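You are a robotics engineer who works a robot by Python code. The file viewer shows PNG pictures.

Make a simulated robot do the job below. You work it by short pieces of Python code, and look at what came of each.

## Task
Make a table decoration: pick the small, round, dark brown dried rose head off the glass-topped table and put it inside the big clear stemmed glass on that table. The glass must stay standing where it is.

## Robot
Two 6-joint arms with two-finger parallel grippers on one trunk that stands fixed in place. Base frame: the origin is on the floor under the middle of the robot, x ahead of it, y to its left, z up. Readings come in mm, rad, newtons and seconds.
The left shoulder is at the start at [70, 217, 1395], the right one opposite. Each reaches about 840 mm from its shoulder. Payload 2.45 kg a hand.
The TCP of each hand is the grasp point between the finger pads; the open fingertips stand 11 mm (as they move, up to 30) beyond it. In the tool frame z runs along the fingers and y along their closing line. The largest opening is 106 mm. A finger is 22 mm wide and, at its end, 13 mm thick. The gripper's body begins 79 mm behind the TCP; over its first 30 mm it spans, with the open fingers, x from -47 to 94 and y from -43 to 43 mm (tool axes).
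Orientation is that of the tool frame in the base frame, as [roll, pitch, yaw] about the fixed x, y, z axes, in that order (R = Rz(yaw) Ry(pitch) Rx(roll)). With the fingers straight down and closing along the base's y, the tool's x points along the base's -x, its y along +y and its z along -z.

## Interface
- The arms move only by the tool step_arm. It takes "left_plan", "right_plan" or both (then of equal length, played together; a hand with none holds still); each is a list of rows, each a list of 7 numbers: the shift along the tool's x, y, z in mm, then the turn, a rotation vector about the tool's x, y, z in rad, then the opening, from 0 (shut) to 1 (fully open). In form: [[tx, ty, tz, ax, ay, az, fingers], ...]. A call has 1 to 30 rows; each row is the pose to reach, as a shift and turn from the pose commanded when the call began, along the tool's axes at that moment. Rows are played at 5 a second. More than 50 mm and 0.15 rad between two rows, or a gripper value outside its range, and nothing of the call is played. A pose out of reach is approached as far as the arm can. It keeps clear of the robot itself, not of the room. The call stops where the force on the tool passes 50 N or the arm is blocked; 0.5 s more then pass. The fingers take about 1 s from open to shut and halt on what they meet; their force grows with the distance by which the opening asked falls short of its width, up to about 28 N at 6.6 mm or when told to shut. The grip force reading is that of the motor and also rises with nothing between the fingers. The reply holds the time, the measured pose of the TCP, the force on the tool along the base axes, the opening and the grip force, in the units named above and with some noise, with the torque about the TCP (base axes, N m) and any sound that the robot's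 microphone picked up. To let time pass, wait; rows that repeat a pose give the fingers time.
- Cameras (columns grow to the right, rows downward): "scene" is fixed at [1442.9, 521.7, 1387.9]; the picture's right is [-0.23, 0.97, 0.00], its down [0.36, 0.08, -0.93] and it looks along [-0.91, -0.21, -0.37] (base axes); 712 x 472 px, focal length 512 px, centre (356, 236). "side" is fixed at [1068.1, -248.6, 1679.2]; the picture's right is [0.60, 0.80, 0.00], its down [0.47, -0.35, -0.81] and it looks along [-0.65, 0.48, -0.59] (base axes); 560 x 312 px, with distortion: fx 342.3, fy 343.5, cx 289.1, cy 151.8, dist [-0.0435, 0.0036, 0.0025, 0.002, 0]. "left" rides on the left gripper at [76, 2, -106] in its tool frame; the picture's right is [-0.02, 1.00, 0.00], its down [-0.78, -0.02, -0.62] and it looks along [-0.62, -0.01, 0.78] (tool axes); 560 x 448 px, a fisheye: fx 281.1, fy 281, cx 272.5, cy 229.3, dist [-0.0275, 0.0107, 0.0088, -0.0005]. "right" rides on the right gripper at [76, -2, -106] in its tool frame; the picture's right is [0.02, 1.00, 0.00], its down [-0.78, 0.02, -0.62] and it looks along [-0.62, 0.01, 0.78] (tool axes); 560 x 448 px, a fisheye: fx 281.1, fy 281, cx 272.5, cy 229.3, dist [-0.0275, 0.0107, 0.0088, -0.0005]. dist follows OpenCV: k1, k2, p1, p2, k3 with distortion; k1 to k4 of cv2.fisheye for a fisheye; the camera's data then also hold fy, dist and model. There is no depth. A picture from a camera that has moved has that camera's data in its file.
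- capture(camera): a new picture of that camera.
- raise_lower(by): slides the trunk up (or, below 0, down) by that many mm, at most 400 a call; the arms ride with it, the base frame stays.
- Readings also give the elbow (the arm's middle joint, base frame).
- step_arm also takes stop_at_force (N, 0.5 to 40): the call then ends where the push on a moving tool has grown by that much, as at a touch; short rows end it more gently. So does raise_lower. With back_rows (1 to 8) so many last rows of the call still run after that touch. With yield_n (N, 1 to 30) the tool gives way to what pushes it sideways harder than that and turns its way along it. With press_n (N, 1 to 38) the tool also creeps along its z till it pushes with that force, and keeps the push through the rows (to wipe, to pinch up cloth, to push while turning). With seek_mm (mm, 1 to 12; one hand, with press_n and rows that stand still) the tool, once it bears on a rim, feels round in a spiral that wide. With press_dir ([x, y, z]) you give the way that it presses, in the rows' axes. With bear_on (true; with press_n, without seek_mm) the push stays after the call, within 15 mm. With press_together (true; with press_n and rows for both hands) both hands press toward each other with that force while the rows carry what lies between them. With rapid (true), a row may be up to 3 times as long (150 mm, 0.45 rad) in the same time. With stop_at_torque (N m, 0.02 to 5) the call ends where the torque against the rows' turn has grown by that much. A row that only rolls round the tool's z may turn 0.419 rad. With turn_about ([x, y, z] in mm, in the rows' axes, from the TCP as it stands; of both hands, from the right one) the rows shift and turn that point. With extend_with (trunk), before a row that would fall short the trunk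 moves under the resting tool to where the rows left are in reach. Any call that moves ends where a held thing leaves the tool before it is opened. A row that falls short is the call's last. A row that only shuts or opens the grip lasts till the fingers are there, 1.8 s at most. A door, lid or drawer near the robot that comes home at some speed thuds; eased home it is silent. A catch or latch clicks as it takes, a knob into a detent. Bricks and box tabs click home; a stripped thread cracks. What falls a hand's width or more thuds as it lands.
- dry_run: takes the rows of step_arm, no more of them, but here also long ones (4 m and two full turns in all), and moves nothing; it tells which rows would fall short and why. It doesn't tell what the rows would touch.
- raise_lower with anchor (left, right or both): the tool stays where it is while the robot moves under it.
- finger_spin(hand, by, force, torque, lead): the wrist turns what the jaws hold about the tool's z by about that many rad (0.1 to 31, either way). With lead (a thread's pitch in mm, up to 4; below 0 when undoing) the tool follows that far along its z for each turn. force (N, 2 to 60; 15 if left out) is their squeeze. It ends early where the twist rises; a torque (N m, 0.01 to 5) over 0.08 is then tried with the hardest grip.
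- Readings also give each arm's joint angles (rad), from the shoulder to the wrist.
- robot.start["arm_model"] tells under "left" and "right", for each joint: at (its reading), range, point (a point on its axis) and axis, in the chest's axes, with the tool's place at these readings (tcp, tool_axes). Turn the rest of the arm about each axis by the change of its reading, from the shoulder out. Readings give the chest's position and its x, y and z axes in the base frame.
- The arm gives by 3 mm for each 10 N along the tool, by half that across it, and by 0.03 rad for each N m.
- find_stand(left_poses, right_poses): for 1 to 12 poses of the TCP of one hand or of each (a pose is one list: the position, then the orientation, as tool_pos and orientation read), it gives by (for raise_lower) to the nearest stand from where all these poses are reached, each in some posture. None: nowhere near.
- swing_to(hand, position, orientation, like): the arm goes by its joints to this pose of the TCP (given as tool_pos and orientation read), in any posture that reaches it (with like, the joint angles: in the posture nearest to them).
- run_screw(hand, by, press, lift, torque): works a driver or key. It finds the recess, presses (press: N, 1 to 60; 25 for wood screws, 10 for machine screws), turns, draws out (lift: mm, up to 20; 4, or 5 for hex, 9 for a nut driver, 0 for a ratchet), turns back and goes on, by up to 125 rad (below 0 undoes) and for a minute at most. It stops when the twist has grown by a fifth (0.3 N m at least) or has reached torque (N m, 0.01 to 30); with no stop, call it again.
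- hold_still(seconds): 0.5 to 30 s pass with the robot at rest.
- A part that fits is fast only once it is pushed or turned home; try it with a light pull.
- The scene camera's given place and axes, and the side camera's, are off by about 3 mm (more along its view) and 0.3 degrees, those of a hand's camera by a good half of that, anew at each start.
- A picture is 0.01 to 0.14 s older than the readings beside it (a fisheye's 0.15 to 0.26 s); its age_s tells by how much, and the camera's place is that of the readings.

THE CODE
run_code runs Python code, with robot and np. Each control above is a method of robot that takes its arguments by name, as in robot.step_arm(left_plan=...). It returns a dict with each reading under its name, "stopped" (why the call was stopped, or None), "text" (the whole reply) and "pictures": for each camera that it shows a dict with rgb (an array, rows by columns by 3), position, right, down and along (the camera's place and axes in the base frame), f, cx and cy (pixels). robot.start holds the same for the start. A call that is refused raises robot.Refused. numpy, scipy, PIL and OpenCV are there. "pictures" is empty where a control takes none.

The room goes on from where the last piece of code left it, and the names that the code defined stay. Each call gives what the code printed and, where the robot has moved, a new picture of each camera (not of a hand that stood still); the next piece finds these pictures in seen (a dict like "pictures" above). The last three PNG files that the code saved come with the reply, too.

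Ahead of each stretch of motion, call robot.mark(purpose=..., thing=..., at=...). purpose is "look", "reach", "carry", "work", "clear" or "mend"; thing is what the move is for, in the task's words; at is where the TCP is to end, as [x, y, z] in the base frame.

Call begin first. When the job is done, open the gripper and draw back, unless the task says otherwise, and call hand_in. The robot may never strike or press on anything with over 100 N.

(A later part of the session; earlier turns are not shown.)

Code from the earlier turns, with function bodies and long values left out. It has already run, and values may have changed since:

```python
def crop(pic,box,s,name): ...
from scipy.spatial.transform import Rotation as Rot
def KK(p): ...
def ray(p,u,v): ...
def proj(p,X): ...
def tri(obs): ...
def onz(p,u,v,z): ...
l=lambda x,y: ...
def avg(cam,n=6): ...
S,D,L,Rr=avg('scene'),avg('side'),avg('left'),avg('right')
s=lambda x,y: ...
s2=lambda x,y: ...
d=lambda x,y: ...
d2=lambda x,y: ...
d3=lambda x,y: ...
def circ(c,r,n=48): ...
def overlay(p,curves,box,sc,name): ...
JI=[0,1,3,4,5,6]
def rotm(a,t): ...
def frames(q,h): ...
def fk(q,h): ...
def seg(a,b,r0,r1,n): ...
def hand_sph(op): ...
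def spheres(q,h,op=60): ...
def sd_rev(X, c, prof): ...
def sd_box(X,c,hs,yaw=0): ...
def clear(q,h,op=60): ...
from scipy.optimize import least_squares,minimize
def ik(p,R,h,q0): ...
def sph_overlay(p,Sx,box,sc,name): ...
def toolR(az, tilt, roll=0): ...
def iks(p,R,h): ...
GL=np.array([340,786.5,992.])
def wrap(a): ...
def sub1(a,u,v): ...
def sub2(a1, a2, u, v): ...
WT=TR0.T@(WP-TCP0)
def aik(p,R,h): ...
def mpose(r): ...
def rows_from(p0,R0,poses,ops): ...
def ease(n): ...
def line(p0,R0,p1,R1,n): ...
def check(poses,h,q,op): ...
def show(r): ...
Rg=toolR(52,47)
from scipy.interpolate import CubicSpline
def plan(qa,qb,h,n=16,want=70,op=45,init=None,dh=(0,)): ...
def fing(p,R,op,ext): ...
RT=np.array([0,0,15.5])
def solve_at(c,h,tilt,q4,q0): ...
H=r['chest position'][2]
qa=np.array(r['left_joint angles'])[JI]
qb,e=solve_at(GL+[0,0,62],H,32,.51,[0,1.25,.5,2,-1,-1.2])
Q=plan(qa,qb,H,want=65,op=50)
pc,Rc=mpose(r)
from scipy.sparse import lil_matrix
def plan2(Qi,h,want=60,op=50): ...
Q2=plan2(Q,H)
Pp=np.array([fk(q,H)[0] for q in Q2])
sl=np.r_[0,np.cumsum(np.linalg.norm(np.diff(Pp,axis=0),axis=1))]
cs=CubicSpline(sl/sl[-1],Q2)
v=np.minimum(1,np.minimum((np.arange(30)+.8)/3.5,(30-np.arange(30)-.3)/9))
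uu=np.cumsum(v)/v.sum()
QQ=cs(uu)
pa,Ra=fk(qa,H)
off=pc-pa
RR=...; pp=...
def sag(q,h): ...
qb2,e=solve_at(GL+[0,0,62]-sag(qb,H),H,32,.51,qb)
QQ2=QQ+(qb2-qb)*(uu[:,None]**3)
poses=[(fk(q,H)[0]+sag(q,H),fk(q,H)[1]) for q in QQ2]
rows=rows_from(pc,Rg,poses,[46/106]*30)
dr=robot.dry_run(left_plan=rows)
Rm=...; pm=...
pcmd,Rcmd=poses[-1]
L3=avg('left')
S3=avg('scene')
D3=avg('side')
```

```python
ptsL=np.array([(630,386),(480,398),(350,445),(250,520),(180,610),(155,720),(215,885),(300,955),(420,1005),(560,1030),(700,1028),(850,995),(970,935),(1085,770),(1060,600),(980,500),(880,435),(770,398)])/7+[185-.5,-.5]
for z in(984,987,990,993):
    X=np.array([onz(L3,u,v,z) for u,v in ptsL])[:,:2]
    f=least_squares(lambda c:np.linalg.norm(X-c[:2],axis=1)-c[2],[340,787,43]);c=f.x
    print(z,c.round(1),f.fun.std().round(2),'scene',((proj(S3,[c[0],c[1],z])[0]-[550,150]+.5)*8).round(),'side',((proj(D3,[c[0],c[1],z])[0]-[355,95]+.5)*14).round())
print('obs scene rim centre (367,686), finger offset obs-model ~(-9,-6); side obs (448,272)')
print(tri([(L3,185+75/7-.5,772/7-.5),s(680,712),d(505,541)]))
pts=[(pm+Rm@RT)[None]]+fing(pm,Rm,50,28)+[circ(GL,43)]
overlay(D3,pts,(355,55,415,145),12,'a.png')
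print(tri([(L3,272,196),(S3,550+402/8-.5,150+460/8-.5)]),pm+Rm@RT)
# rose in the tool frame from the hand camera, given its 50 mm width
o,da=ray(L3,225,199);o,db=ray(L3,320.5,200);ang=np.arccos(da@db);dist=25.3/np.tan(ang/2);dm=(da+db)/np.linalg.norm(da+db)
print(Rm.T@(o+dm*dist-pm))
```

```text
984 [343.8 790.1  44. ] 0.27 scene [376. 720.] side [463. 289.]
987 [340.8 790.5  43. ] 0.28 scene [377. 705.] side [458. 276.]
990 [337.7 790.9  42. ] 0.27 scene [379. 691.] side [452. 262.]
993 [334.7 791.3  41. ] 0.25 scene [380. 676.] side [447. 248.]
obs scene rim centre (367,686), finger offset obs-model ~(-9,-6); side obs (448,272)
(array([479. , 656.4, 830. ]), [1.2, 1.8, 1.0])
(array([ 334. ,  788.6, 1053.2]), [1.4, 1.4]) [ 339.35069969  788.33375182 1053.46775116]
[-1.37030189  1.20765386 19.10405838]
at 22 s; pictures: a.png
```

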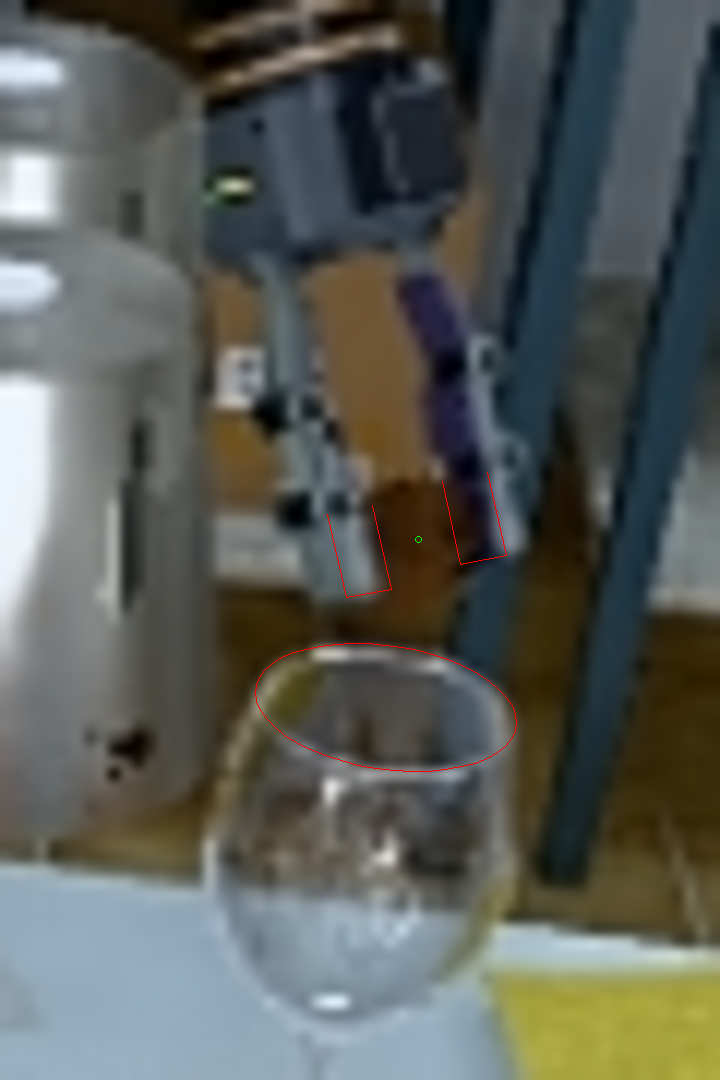

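```python
RIM=np.array([338.5,790,990.]);RT=np.array([0,0,17.])
Rl=toolR(0.5,32);pl=RIM+[0,0,19]-Rl@RT;print(pl)
err=pm-pcmd
poses=line(pcmd,Rcmd,pl-err*0.7,Rl,9)
rows=rows_from(pcmd,Rcmd,poses,[46/106]*9)
check(poses[2::3],H,qb2,50)
dr=robot.dry_run(left_plan=rows);print(dr['text'])
if 'every row is in reach' in dr['text']:
    robot.mark(purpose='carry',thing='dried rose head',at=[float(x) for x in pl.round()])
    r=robot.step_arm(left_plan=rows);show(r);pcmd,Rcmd=poses[-1];pm,Rm=mpose(r)
    L4=avg('left');S4=avg('scene');D4=avg('side')
    overlay(L4,[circ(RIM,42),RIM[None]],(170,40,380,290),5,'a.png')
    crop(S4,(550,170,650,340),7,'b.png');crop(D4,(355,70,415,170),11,'c.png')
```

```text
[ 329.49171553  789.92138589 1023.41681763]
[ 331.  788. 1056.] [ 0.01  1.33  0.45  2.01 -1.2  -1.37] {'lamp1': 178, 'lamp2': 54, 'bottle': 380, 'table': 262, 'board': 268}
[ 330.  788. 1035.] [-0.1   1.32  0.51  2.09 -1.1  -1.31] {'lamp1': 180, 'lamp2': 55, 'bottle': 379, 'table': 241, 'board': 259}
[ 330.  789. 1024.] [-0.13  1.3   0.52  2.11 -1.05 -1.28] {'lamp1': 183, 'lamp2': 52, 'bottle': 378, 'table': 230, 'board': 255}
every row is in reach
stopped None
clock 24.5
left_tool_pos [328.8, 791.7, 1022.8]
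left_orientation [-3.137, 0.558, -3.133]
left_wrist_force [-0.7, 0.4, 0.6]
left_opening 50.0
left_grasp_force 10.5
left_joint angles [-0.131, 1.306, 0.0, 0.517, 2.121, -1.058, -1.293]
left_elbow [87.2, 505.0, 1304.0]
chest position [3.7, 2.5, 1383.3]
right_tool_pos [642.2, -216.0, 1140.6]
at 25 s; pictures: scene, left, side, a.png, b.png, c.png
```

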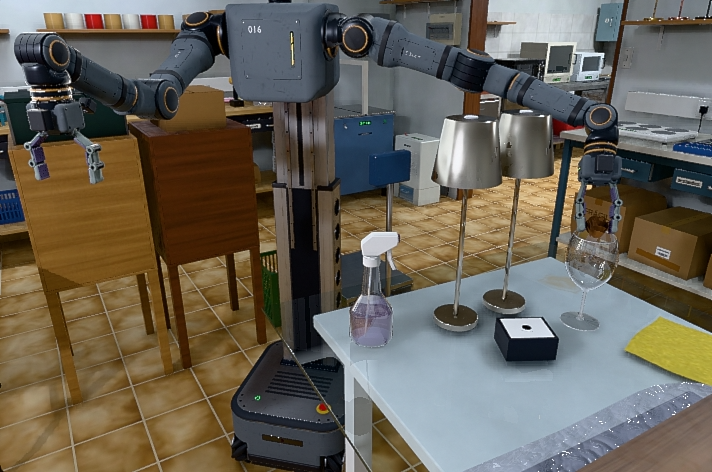

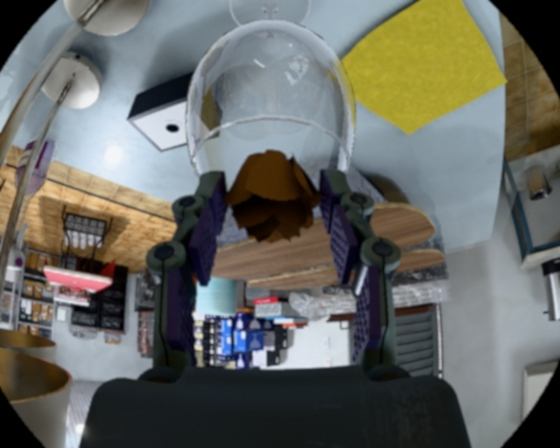

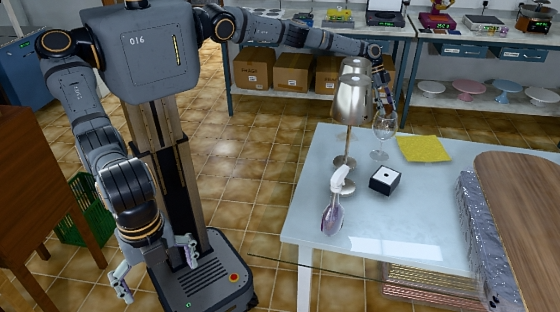

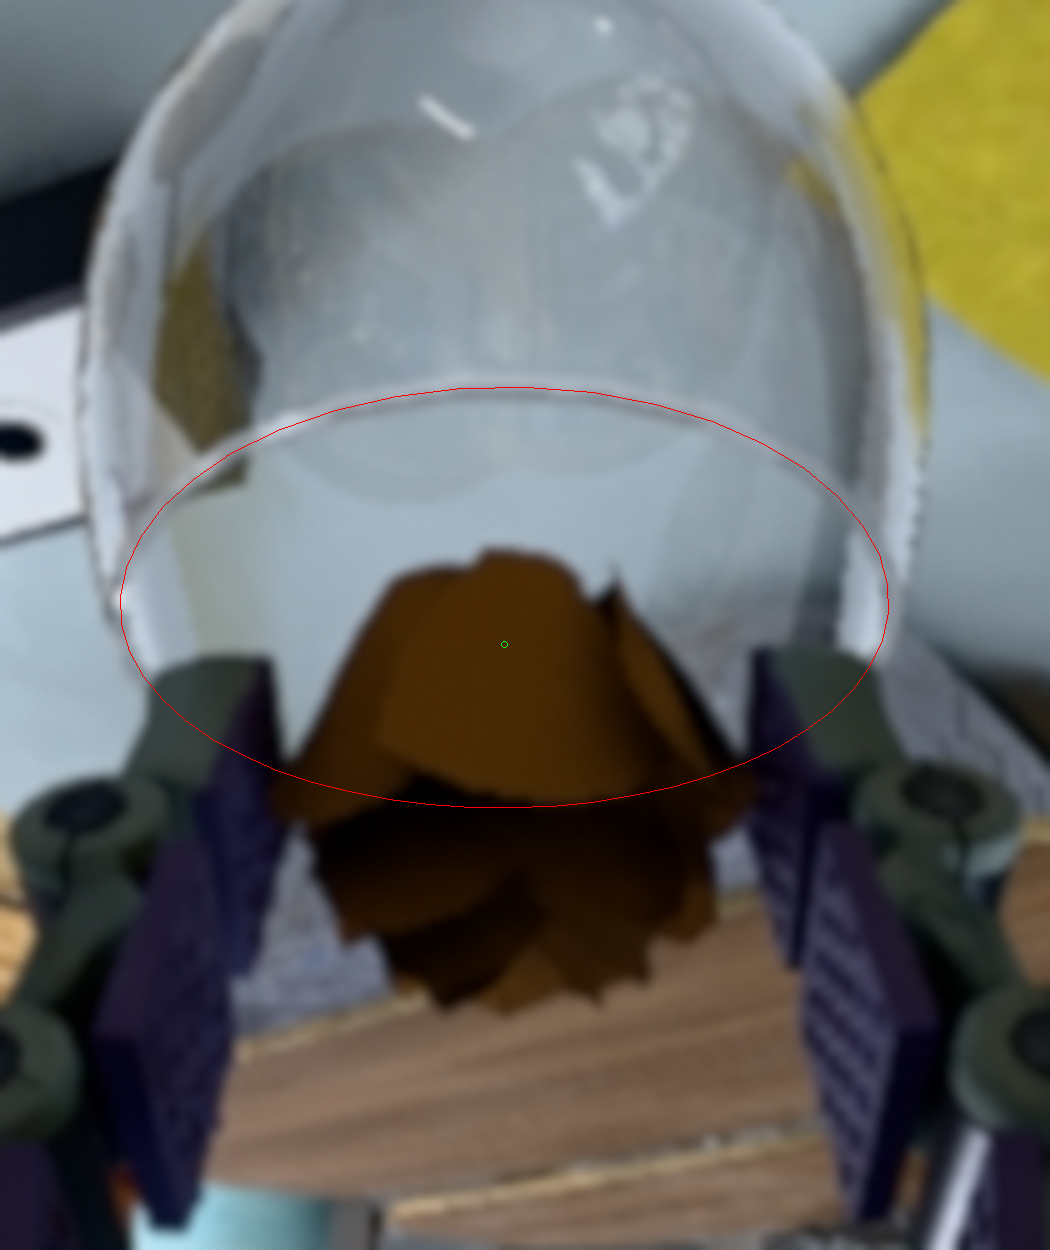

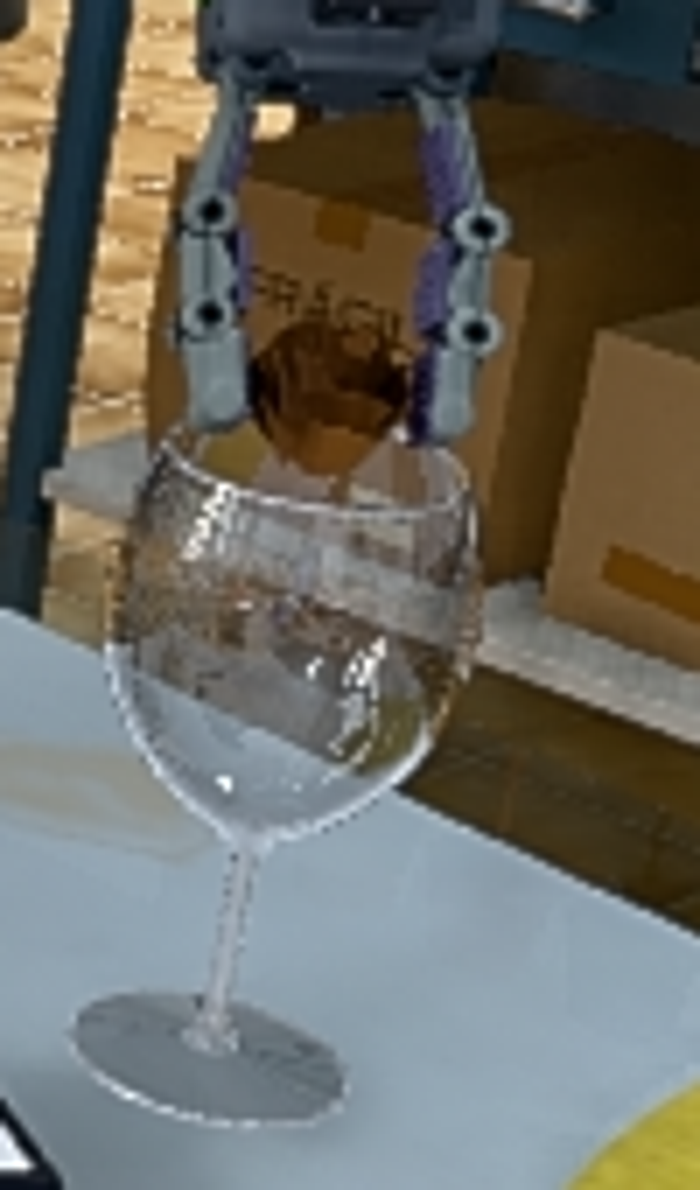

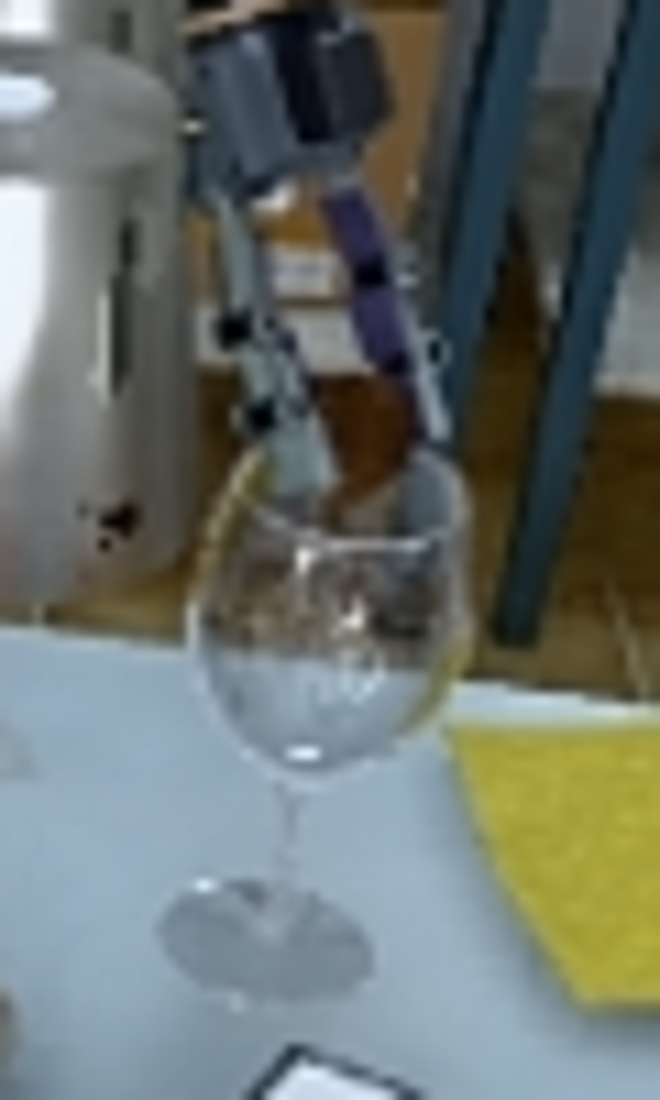

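```python
robot.mark(purpose='clear',thing='dried rose head',at=[float(x) for x in pl.round()])
r=robot.step_arm(left_plan=[[0,0,0,0,0,0,61/106]]*2);print(r['text'])
L5=avg('left');S5=avg('scene')
crop(S5,(550,170,650,340),7,'b.png')
```

```text
clock: 25.7
left_tool_pos: [329.1, 791.8, 1022.7]
left_orientation: [-3.134, 0.557, -3.131]
left_wrist_force: [0.4, 0.3, -0.5]
left_mean force: [-0.01, -0.12, 0.01]
left_moment: [0.01, 0.03, 0.0]
left_opening: 60.8
left_grasp_force: 0.0
left_joint angles: [-0.106, 1.3, 0.0, 0.504, 2.096, -1.068, -1.293]
left_elbow: [90.6, 503.7, 1300.5]
right_tool_pos: [642.2, -216.0, 1140.6]
right_orientation: [-3.139, -0.004, -3.141]
right_wrist_force: [0.1, -0.1, 0.8]
right_mean force: [0.29, 0.31, -0.08]
right_moment: [-0.04, 0.0, 0.03]
right_opening: 106.0
right_grasp_force: 0.0
right_joint angles: [0.993, 0.002, 0.0, 1.028, 0.002, -2.019, -0.002]
right_elbow: [334.1, -215.6, 1245.0]
left joints allow a turn about the tool's z of: [1.571, -4.189]
trunk travel left (down, up): [-857.0, 83.0]
chest position: [3.7, 2.4, 1383.3]
chest axes: [[1.0, 0.0, -0.0028], [0.0, 1.0, -0.002], [0.0028, 0.002, 1.0]]
heard: thud
at 26 s; pictures: scene, left, side, b.png
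```

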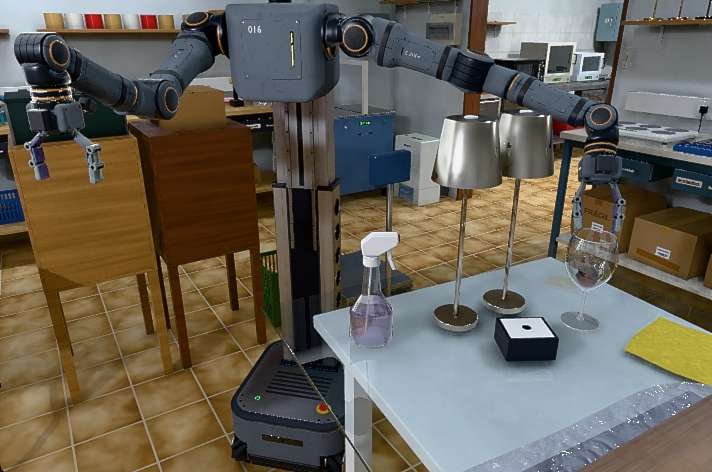

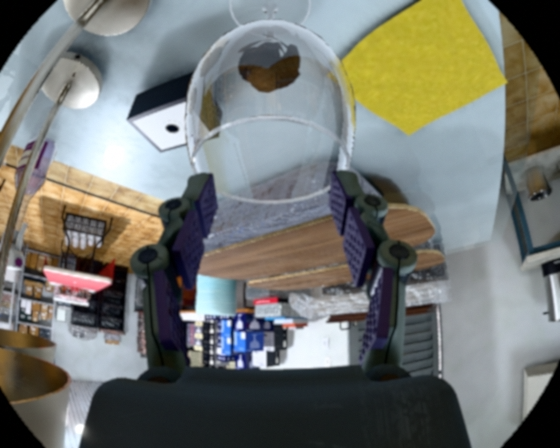

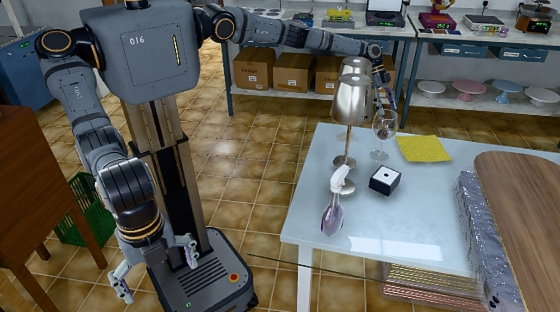

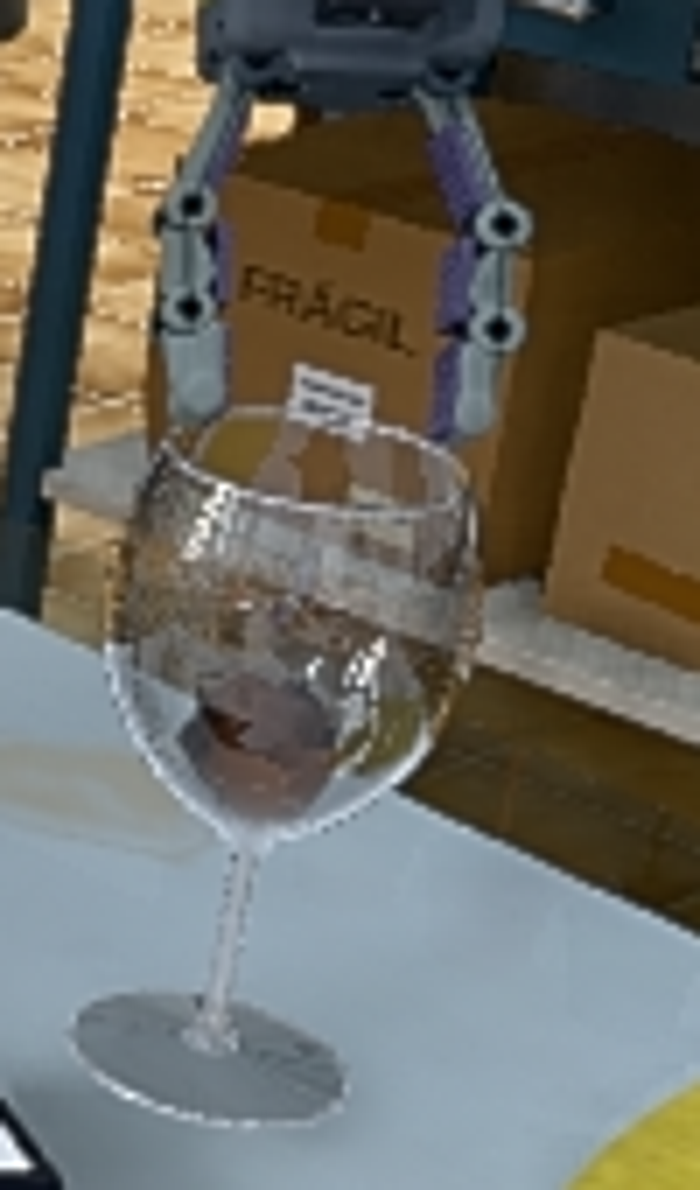

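```python
qn=min(aik(pcmd-sag(qb2,H),Rcmd,H),key=lambda x:np.abs(x-qb2).sum())
Qb=np.vstack([qn,QQ2[26],QQ2[23],QQ2[21],QQ2[20],QQ2[19]])
Pp=np.array([fk(q,H)[0] for q in Qb]);sl=np.r_[0,np.cumsum(np.linalg.norm(np.diff(Pp,axis=0),axis=1))]
QB=CubicSpline(sl/sl[-1],Qb,bc_type='natural')(ease(14))
poses=[(fk(q,H)[0]+sag(q,H),fk(q,H)[1]) for q in QB]
ops=np.interp(np.arange(14),[2,9],[61,106])
cm=[]
for q,(p,R),o in zip(QB,poses,ops):
    c=clear(q,H,o);cm.append(min(c.values()));print(p.round(),q.round(2),int(cm[-1]))
rows=rows_from(pcmd,Rcmd,poses,ops/106)
dr=robot.dry_run(left_plan=rows);print(dr['text'])
if min(cm)>42 and 'every row is in reach' in dr['text'] and poses[0][0][2]>pcmd[2]:
    robot.mark(purpose='clear',thing='big clear stemmed glass',at=[float(x) for x in poses[-1][0].round()])
    r=robot.step_arm(left_plan=rows);show(r);print('heard' in r['text'])
    S6=avg('scene');D6=avg('side')
    crop(S6,(300,90,712,472),3,'a.png');crop(D6,(355,70,415,170),10,'b.png')
    df=dict(rgb=np.clip(np.abs(S6['rgb'].astype(int)-S['rgb'].astype(int))*3,0,255).astype(np.uint8));crop(df,(300,90,712,472),2,'c.png')
```

```text
[ 331.  789. 1027.] [-0.28  1.36  0.59  2.26 -1.01 -1.28] 51
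[ 333.  789. 1037.] [-0.24  1.36  0.57  2.23 -1.05 -1.3 ] 52
[ 335.  790. 1051.] [-0.18  1.37  0.55  2.18 -1.11 -1.32] 47
[ 338.  790. 1067.] [-0.11  1.38  0.53  2.12 -1.17 -1.33] 39
[ 346.  789. 1084.] [-0.02  1.39  0.52  2.03 -1.22 -1.3 ] 37
[ 359.  790. 1101.] [ 0.09  1.39  0.53  1.91 -1.25 -1.21] 40
[ 376.  790. 1119.] [ 0.21  1.38  0.56  1.77 -1.27 -1.1 ] 45
[ 390.  788. 1137.] [ 0.33  1.36  0.58  1.63 -1.31 -1.01] 51
[ 403.  785. 1154.] [ 0.44  1.35  0.6   1.51 -1.35 -0.93] 57
[ 415.  781. 1169.] [ 0.54  1.32  0.62  1.4  -1.39 -0.85] 62
[ 426.  776. 1182.] [ 0.63  1.3   0.64  1.3  -1.42 -0.79] 65
[ 435.  772. 1191.] [ 0.69  1.28  0.65  1.23 -1.45 -0.75] 61
[ 441.  769. 1198.] [ 0.74  1.27  0.66  1.18 -1.47 -0.72] 60
[ 443.  768. 1200.] [ 0.75  1.26  0.66  1.16 -1.48 -0.71] 59
every row is in reach
at 26 s; pictures: scene, side
```

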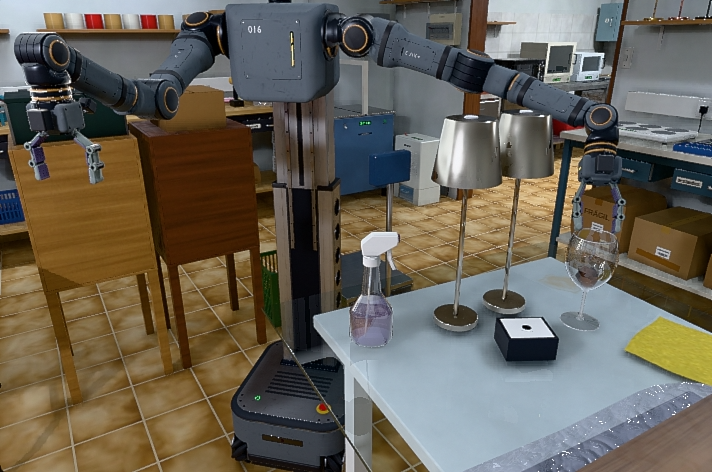

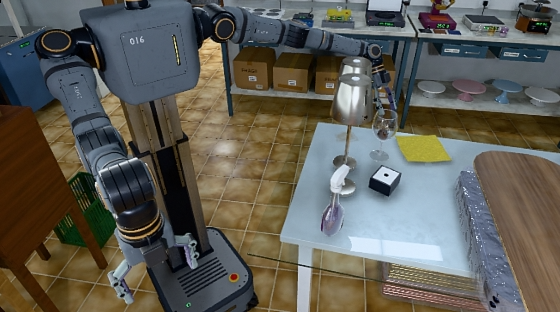

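```python
ops=np.interp(np.arange(14),[6,12],[61,106])
cm=[min(clear(q,H,o).values()) for q,o in zip(QB,ops)];print(np.round(cm))
rows=rows_from(pcmd,Rcmd,poses,ops/106)
if min(cm)>40:
    robot.mark(purpose='clear',thing='big clear stemmed glass',at=[float(x) for x in poses[-1][0].round()])
    r=robot.step_arm(left_plan=rows);show(r);print('heard' in r['text'])
    S6=avg('scene');D6=avg('side')
    crop(S6,(300,90,712,472),3,'a.png');crop(D6,(355,70,415,170),10,'b.png')
    df=dict(rgb=np.clip(np.abs(S6['rgb'].astype(int)-S['rgb'].astype(int))*3,0,255).astype(np.uint8));crop(df,(300,90,712,472),2,'c.png')
```

```text
[51. 53. 48. 43. 44. 49. 58. 62. 63. 65. 66. 62. 60. 60.]
stopped None
clock 29.0
left_tool_pos [444.0, 771.6, 1199.9]
left_orientation [-3.084, 0.493, -2.978]
left_wrist_force [-1.1, -0.7, 0.4]
left_opening 106.0
left_grasp_force 0.1
left_joint angles [0.798, 1.248, 0.0, 0.616, 1.127, -1.477, -0.744]
left_elbow [157.3, 501.0, 1336.9]
chest position [4.8, 3.0, 1384.6]
right_tool_pos [642.3, -215.9, 1140.5]
False
at 29 s; pictures: scene, left, side, a.png, b.png, c.png
```

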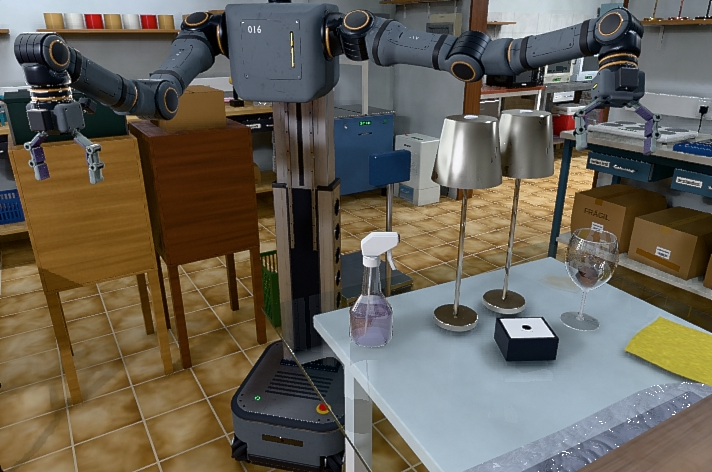

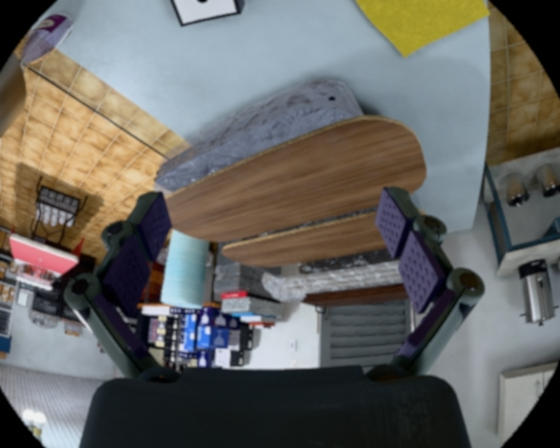

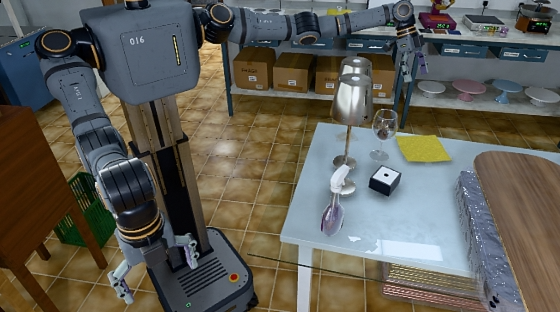

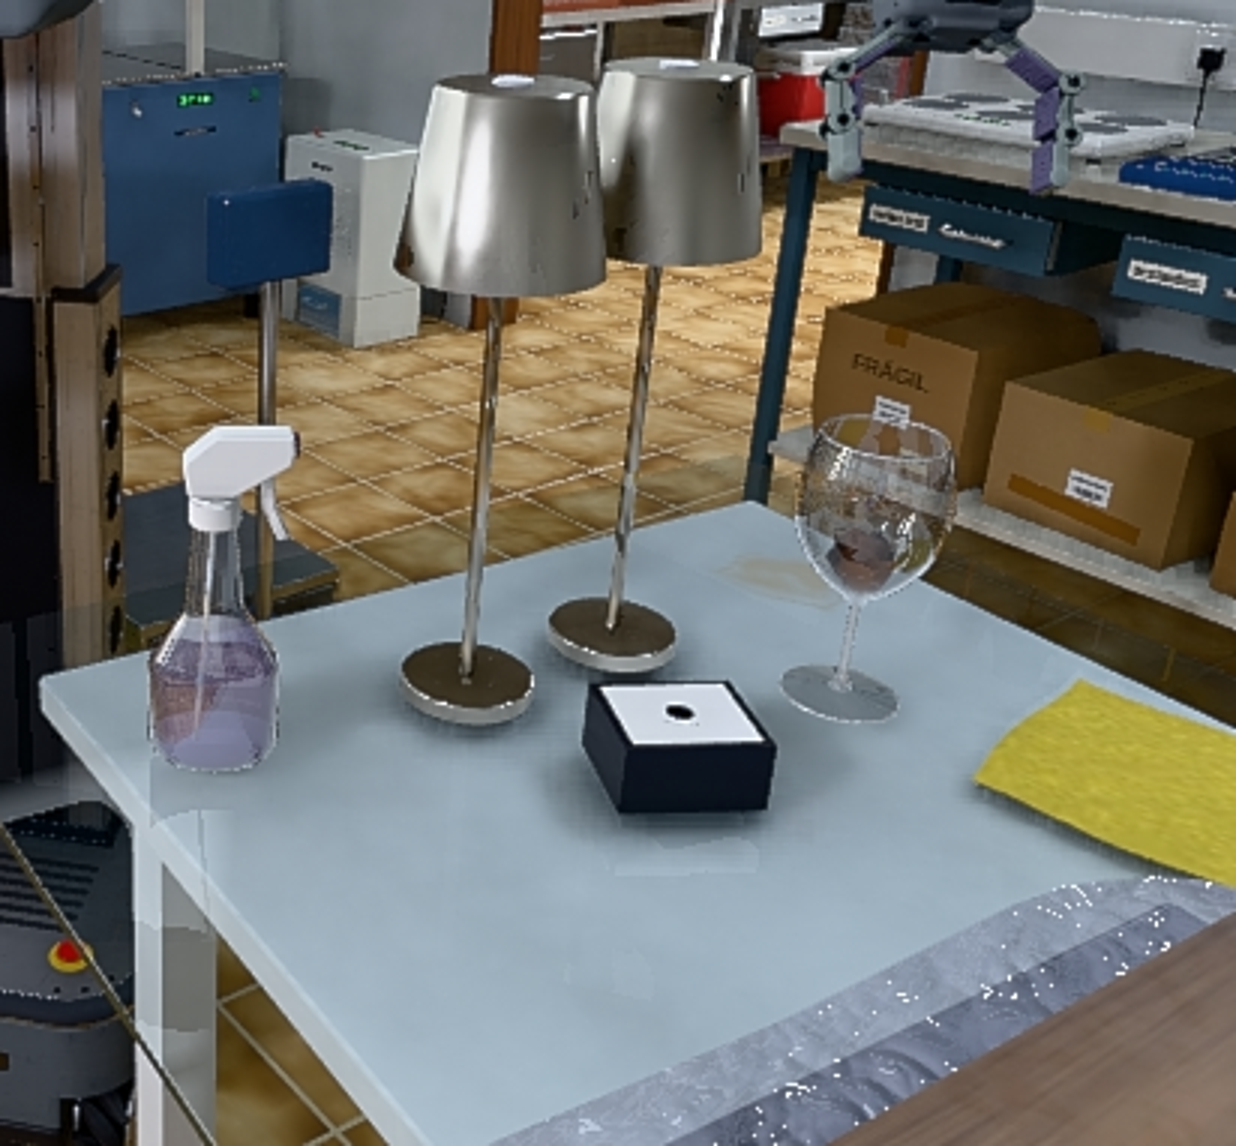

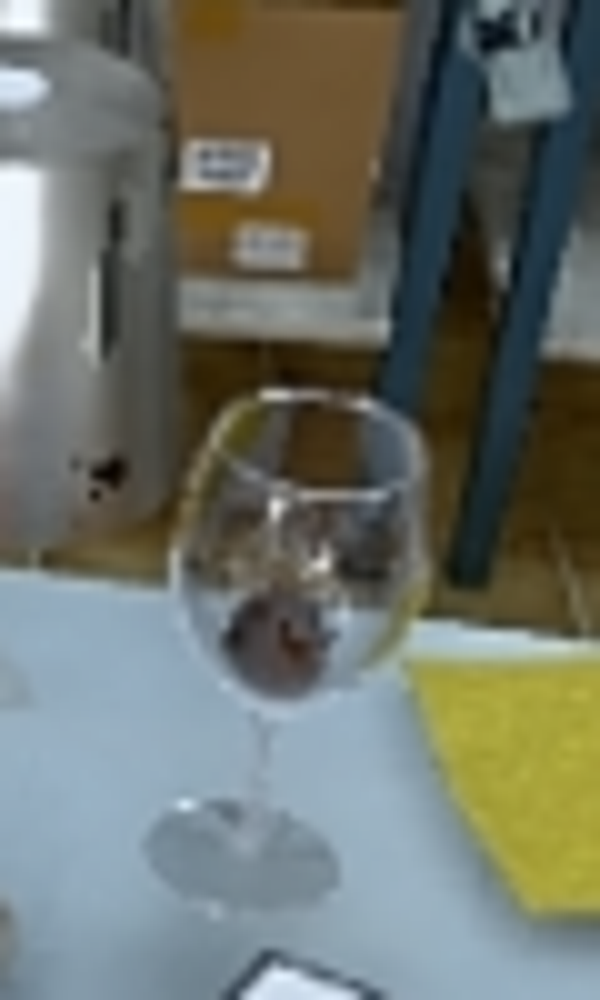

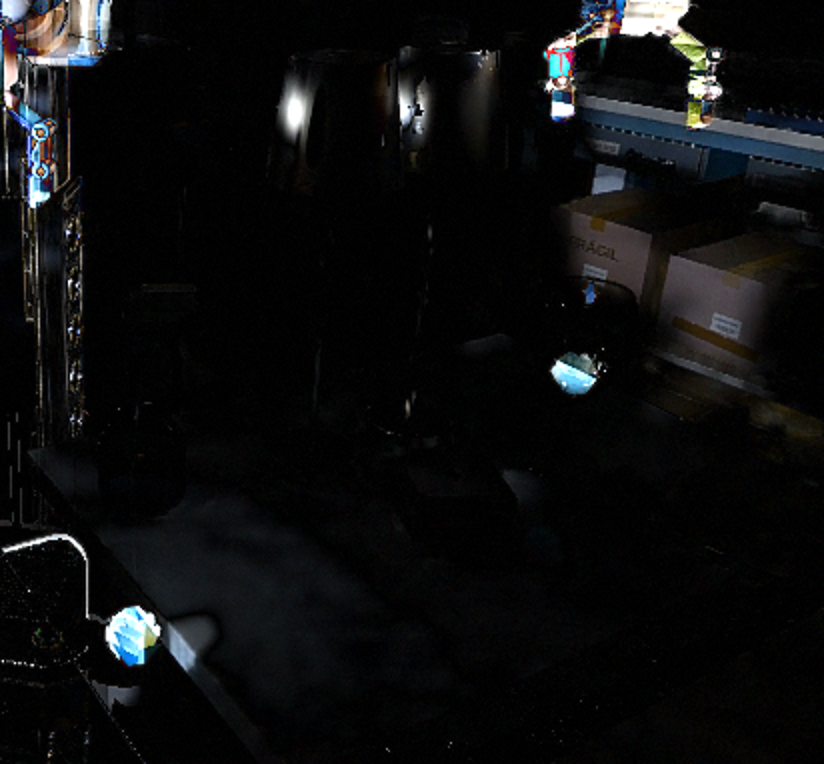

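Request:
hand_in()

```text
Handed in.
```

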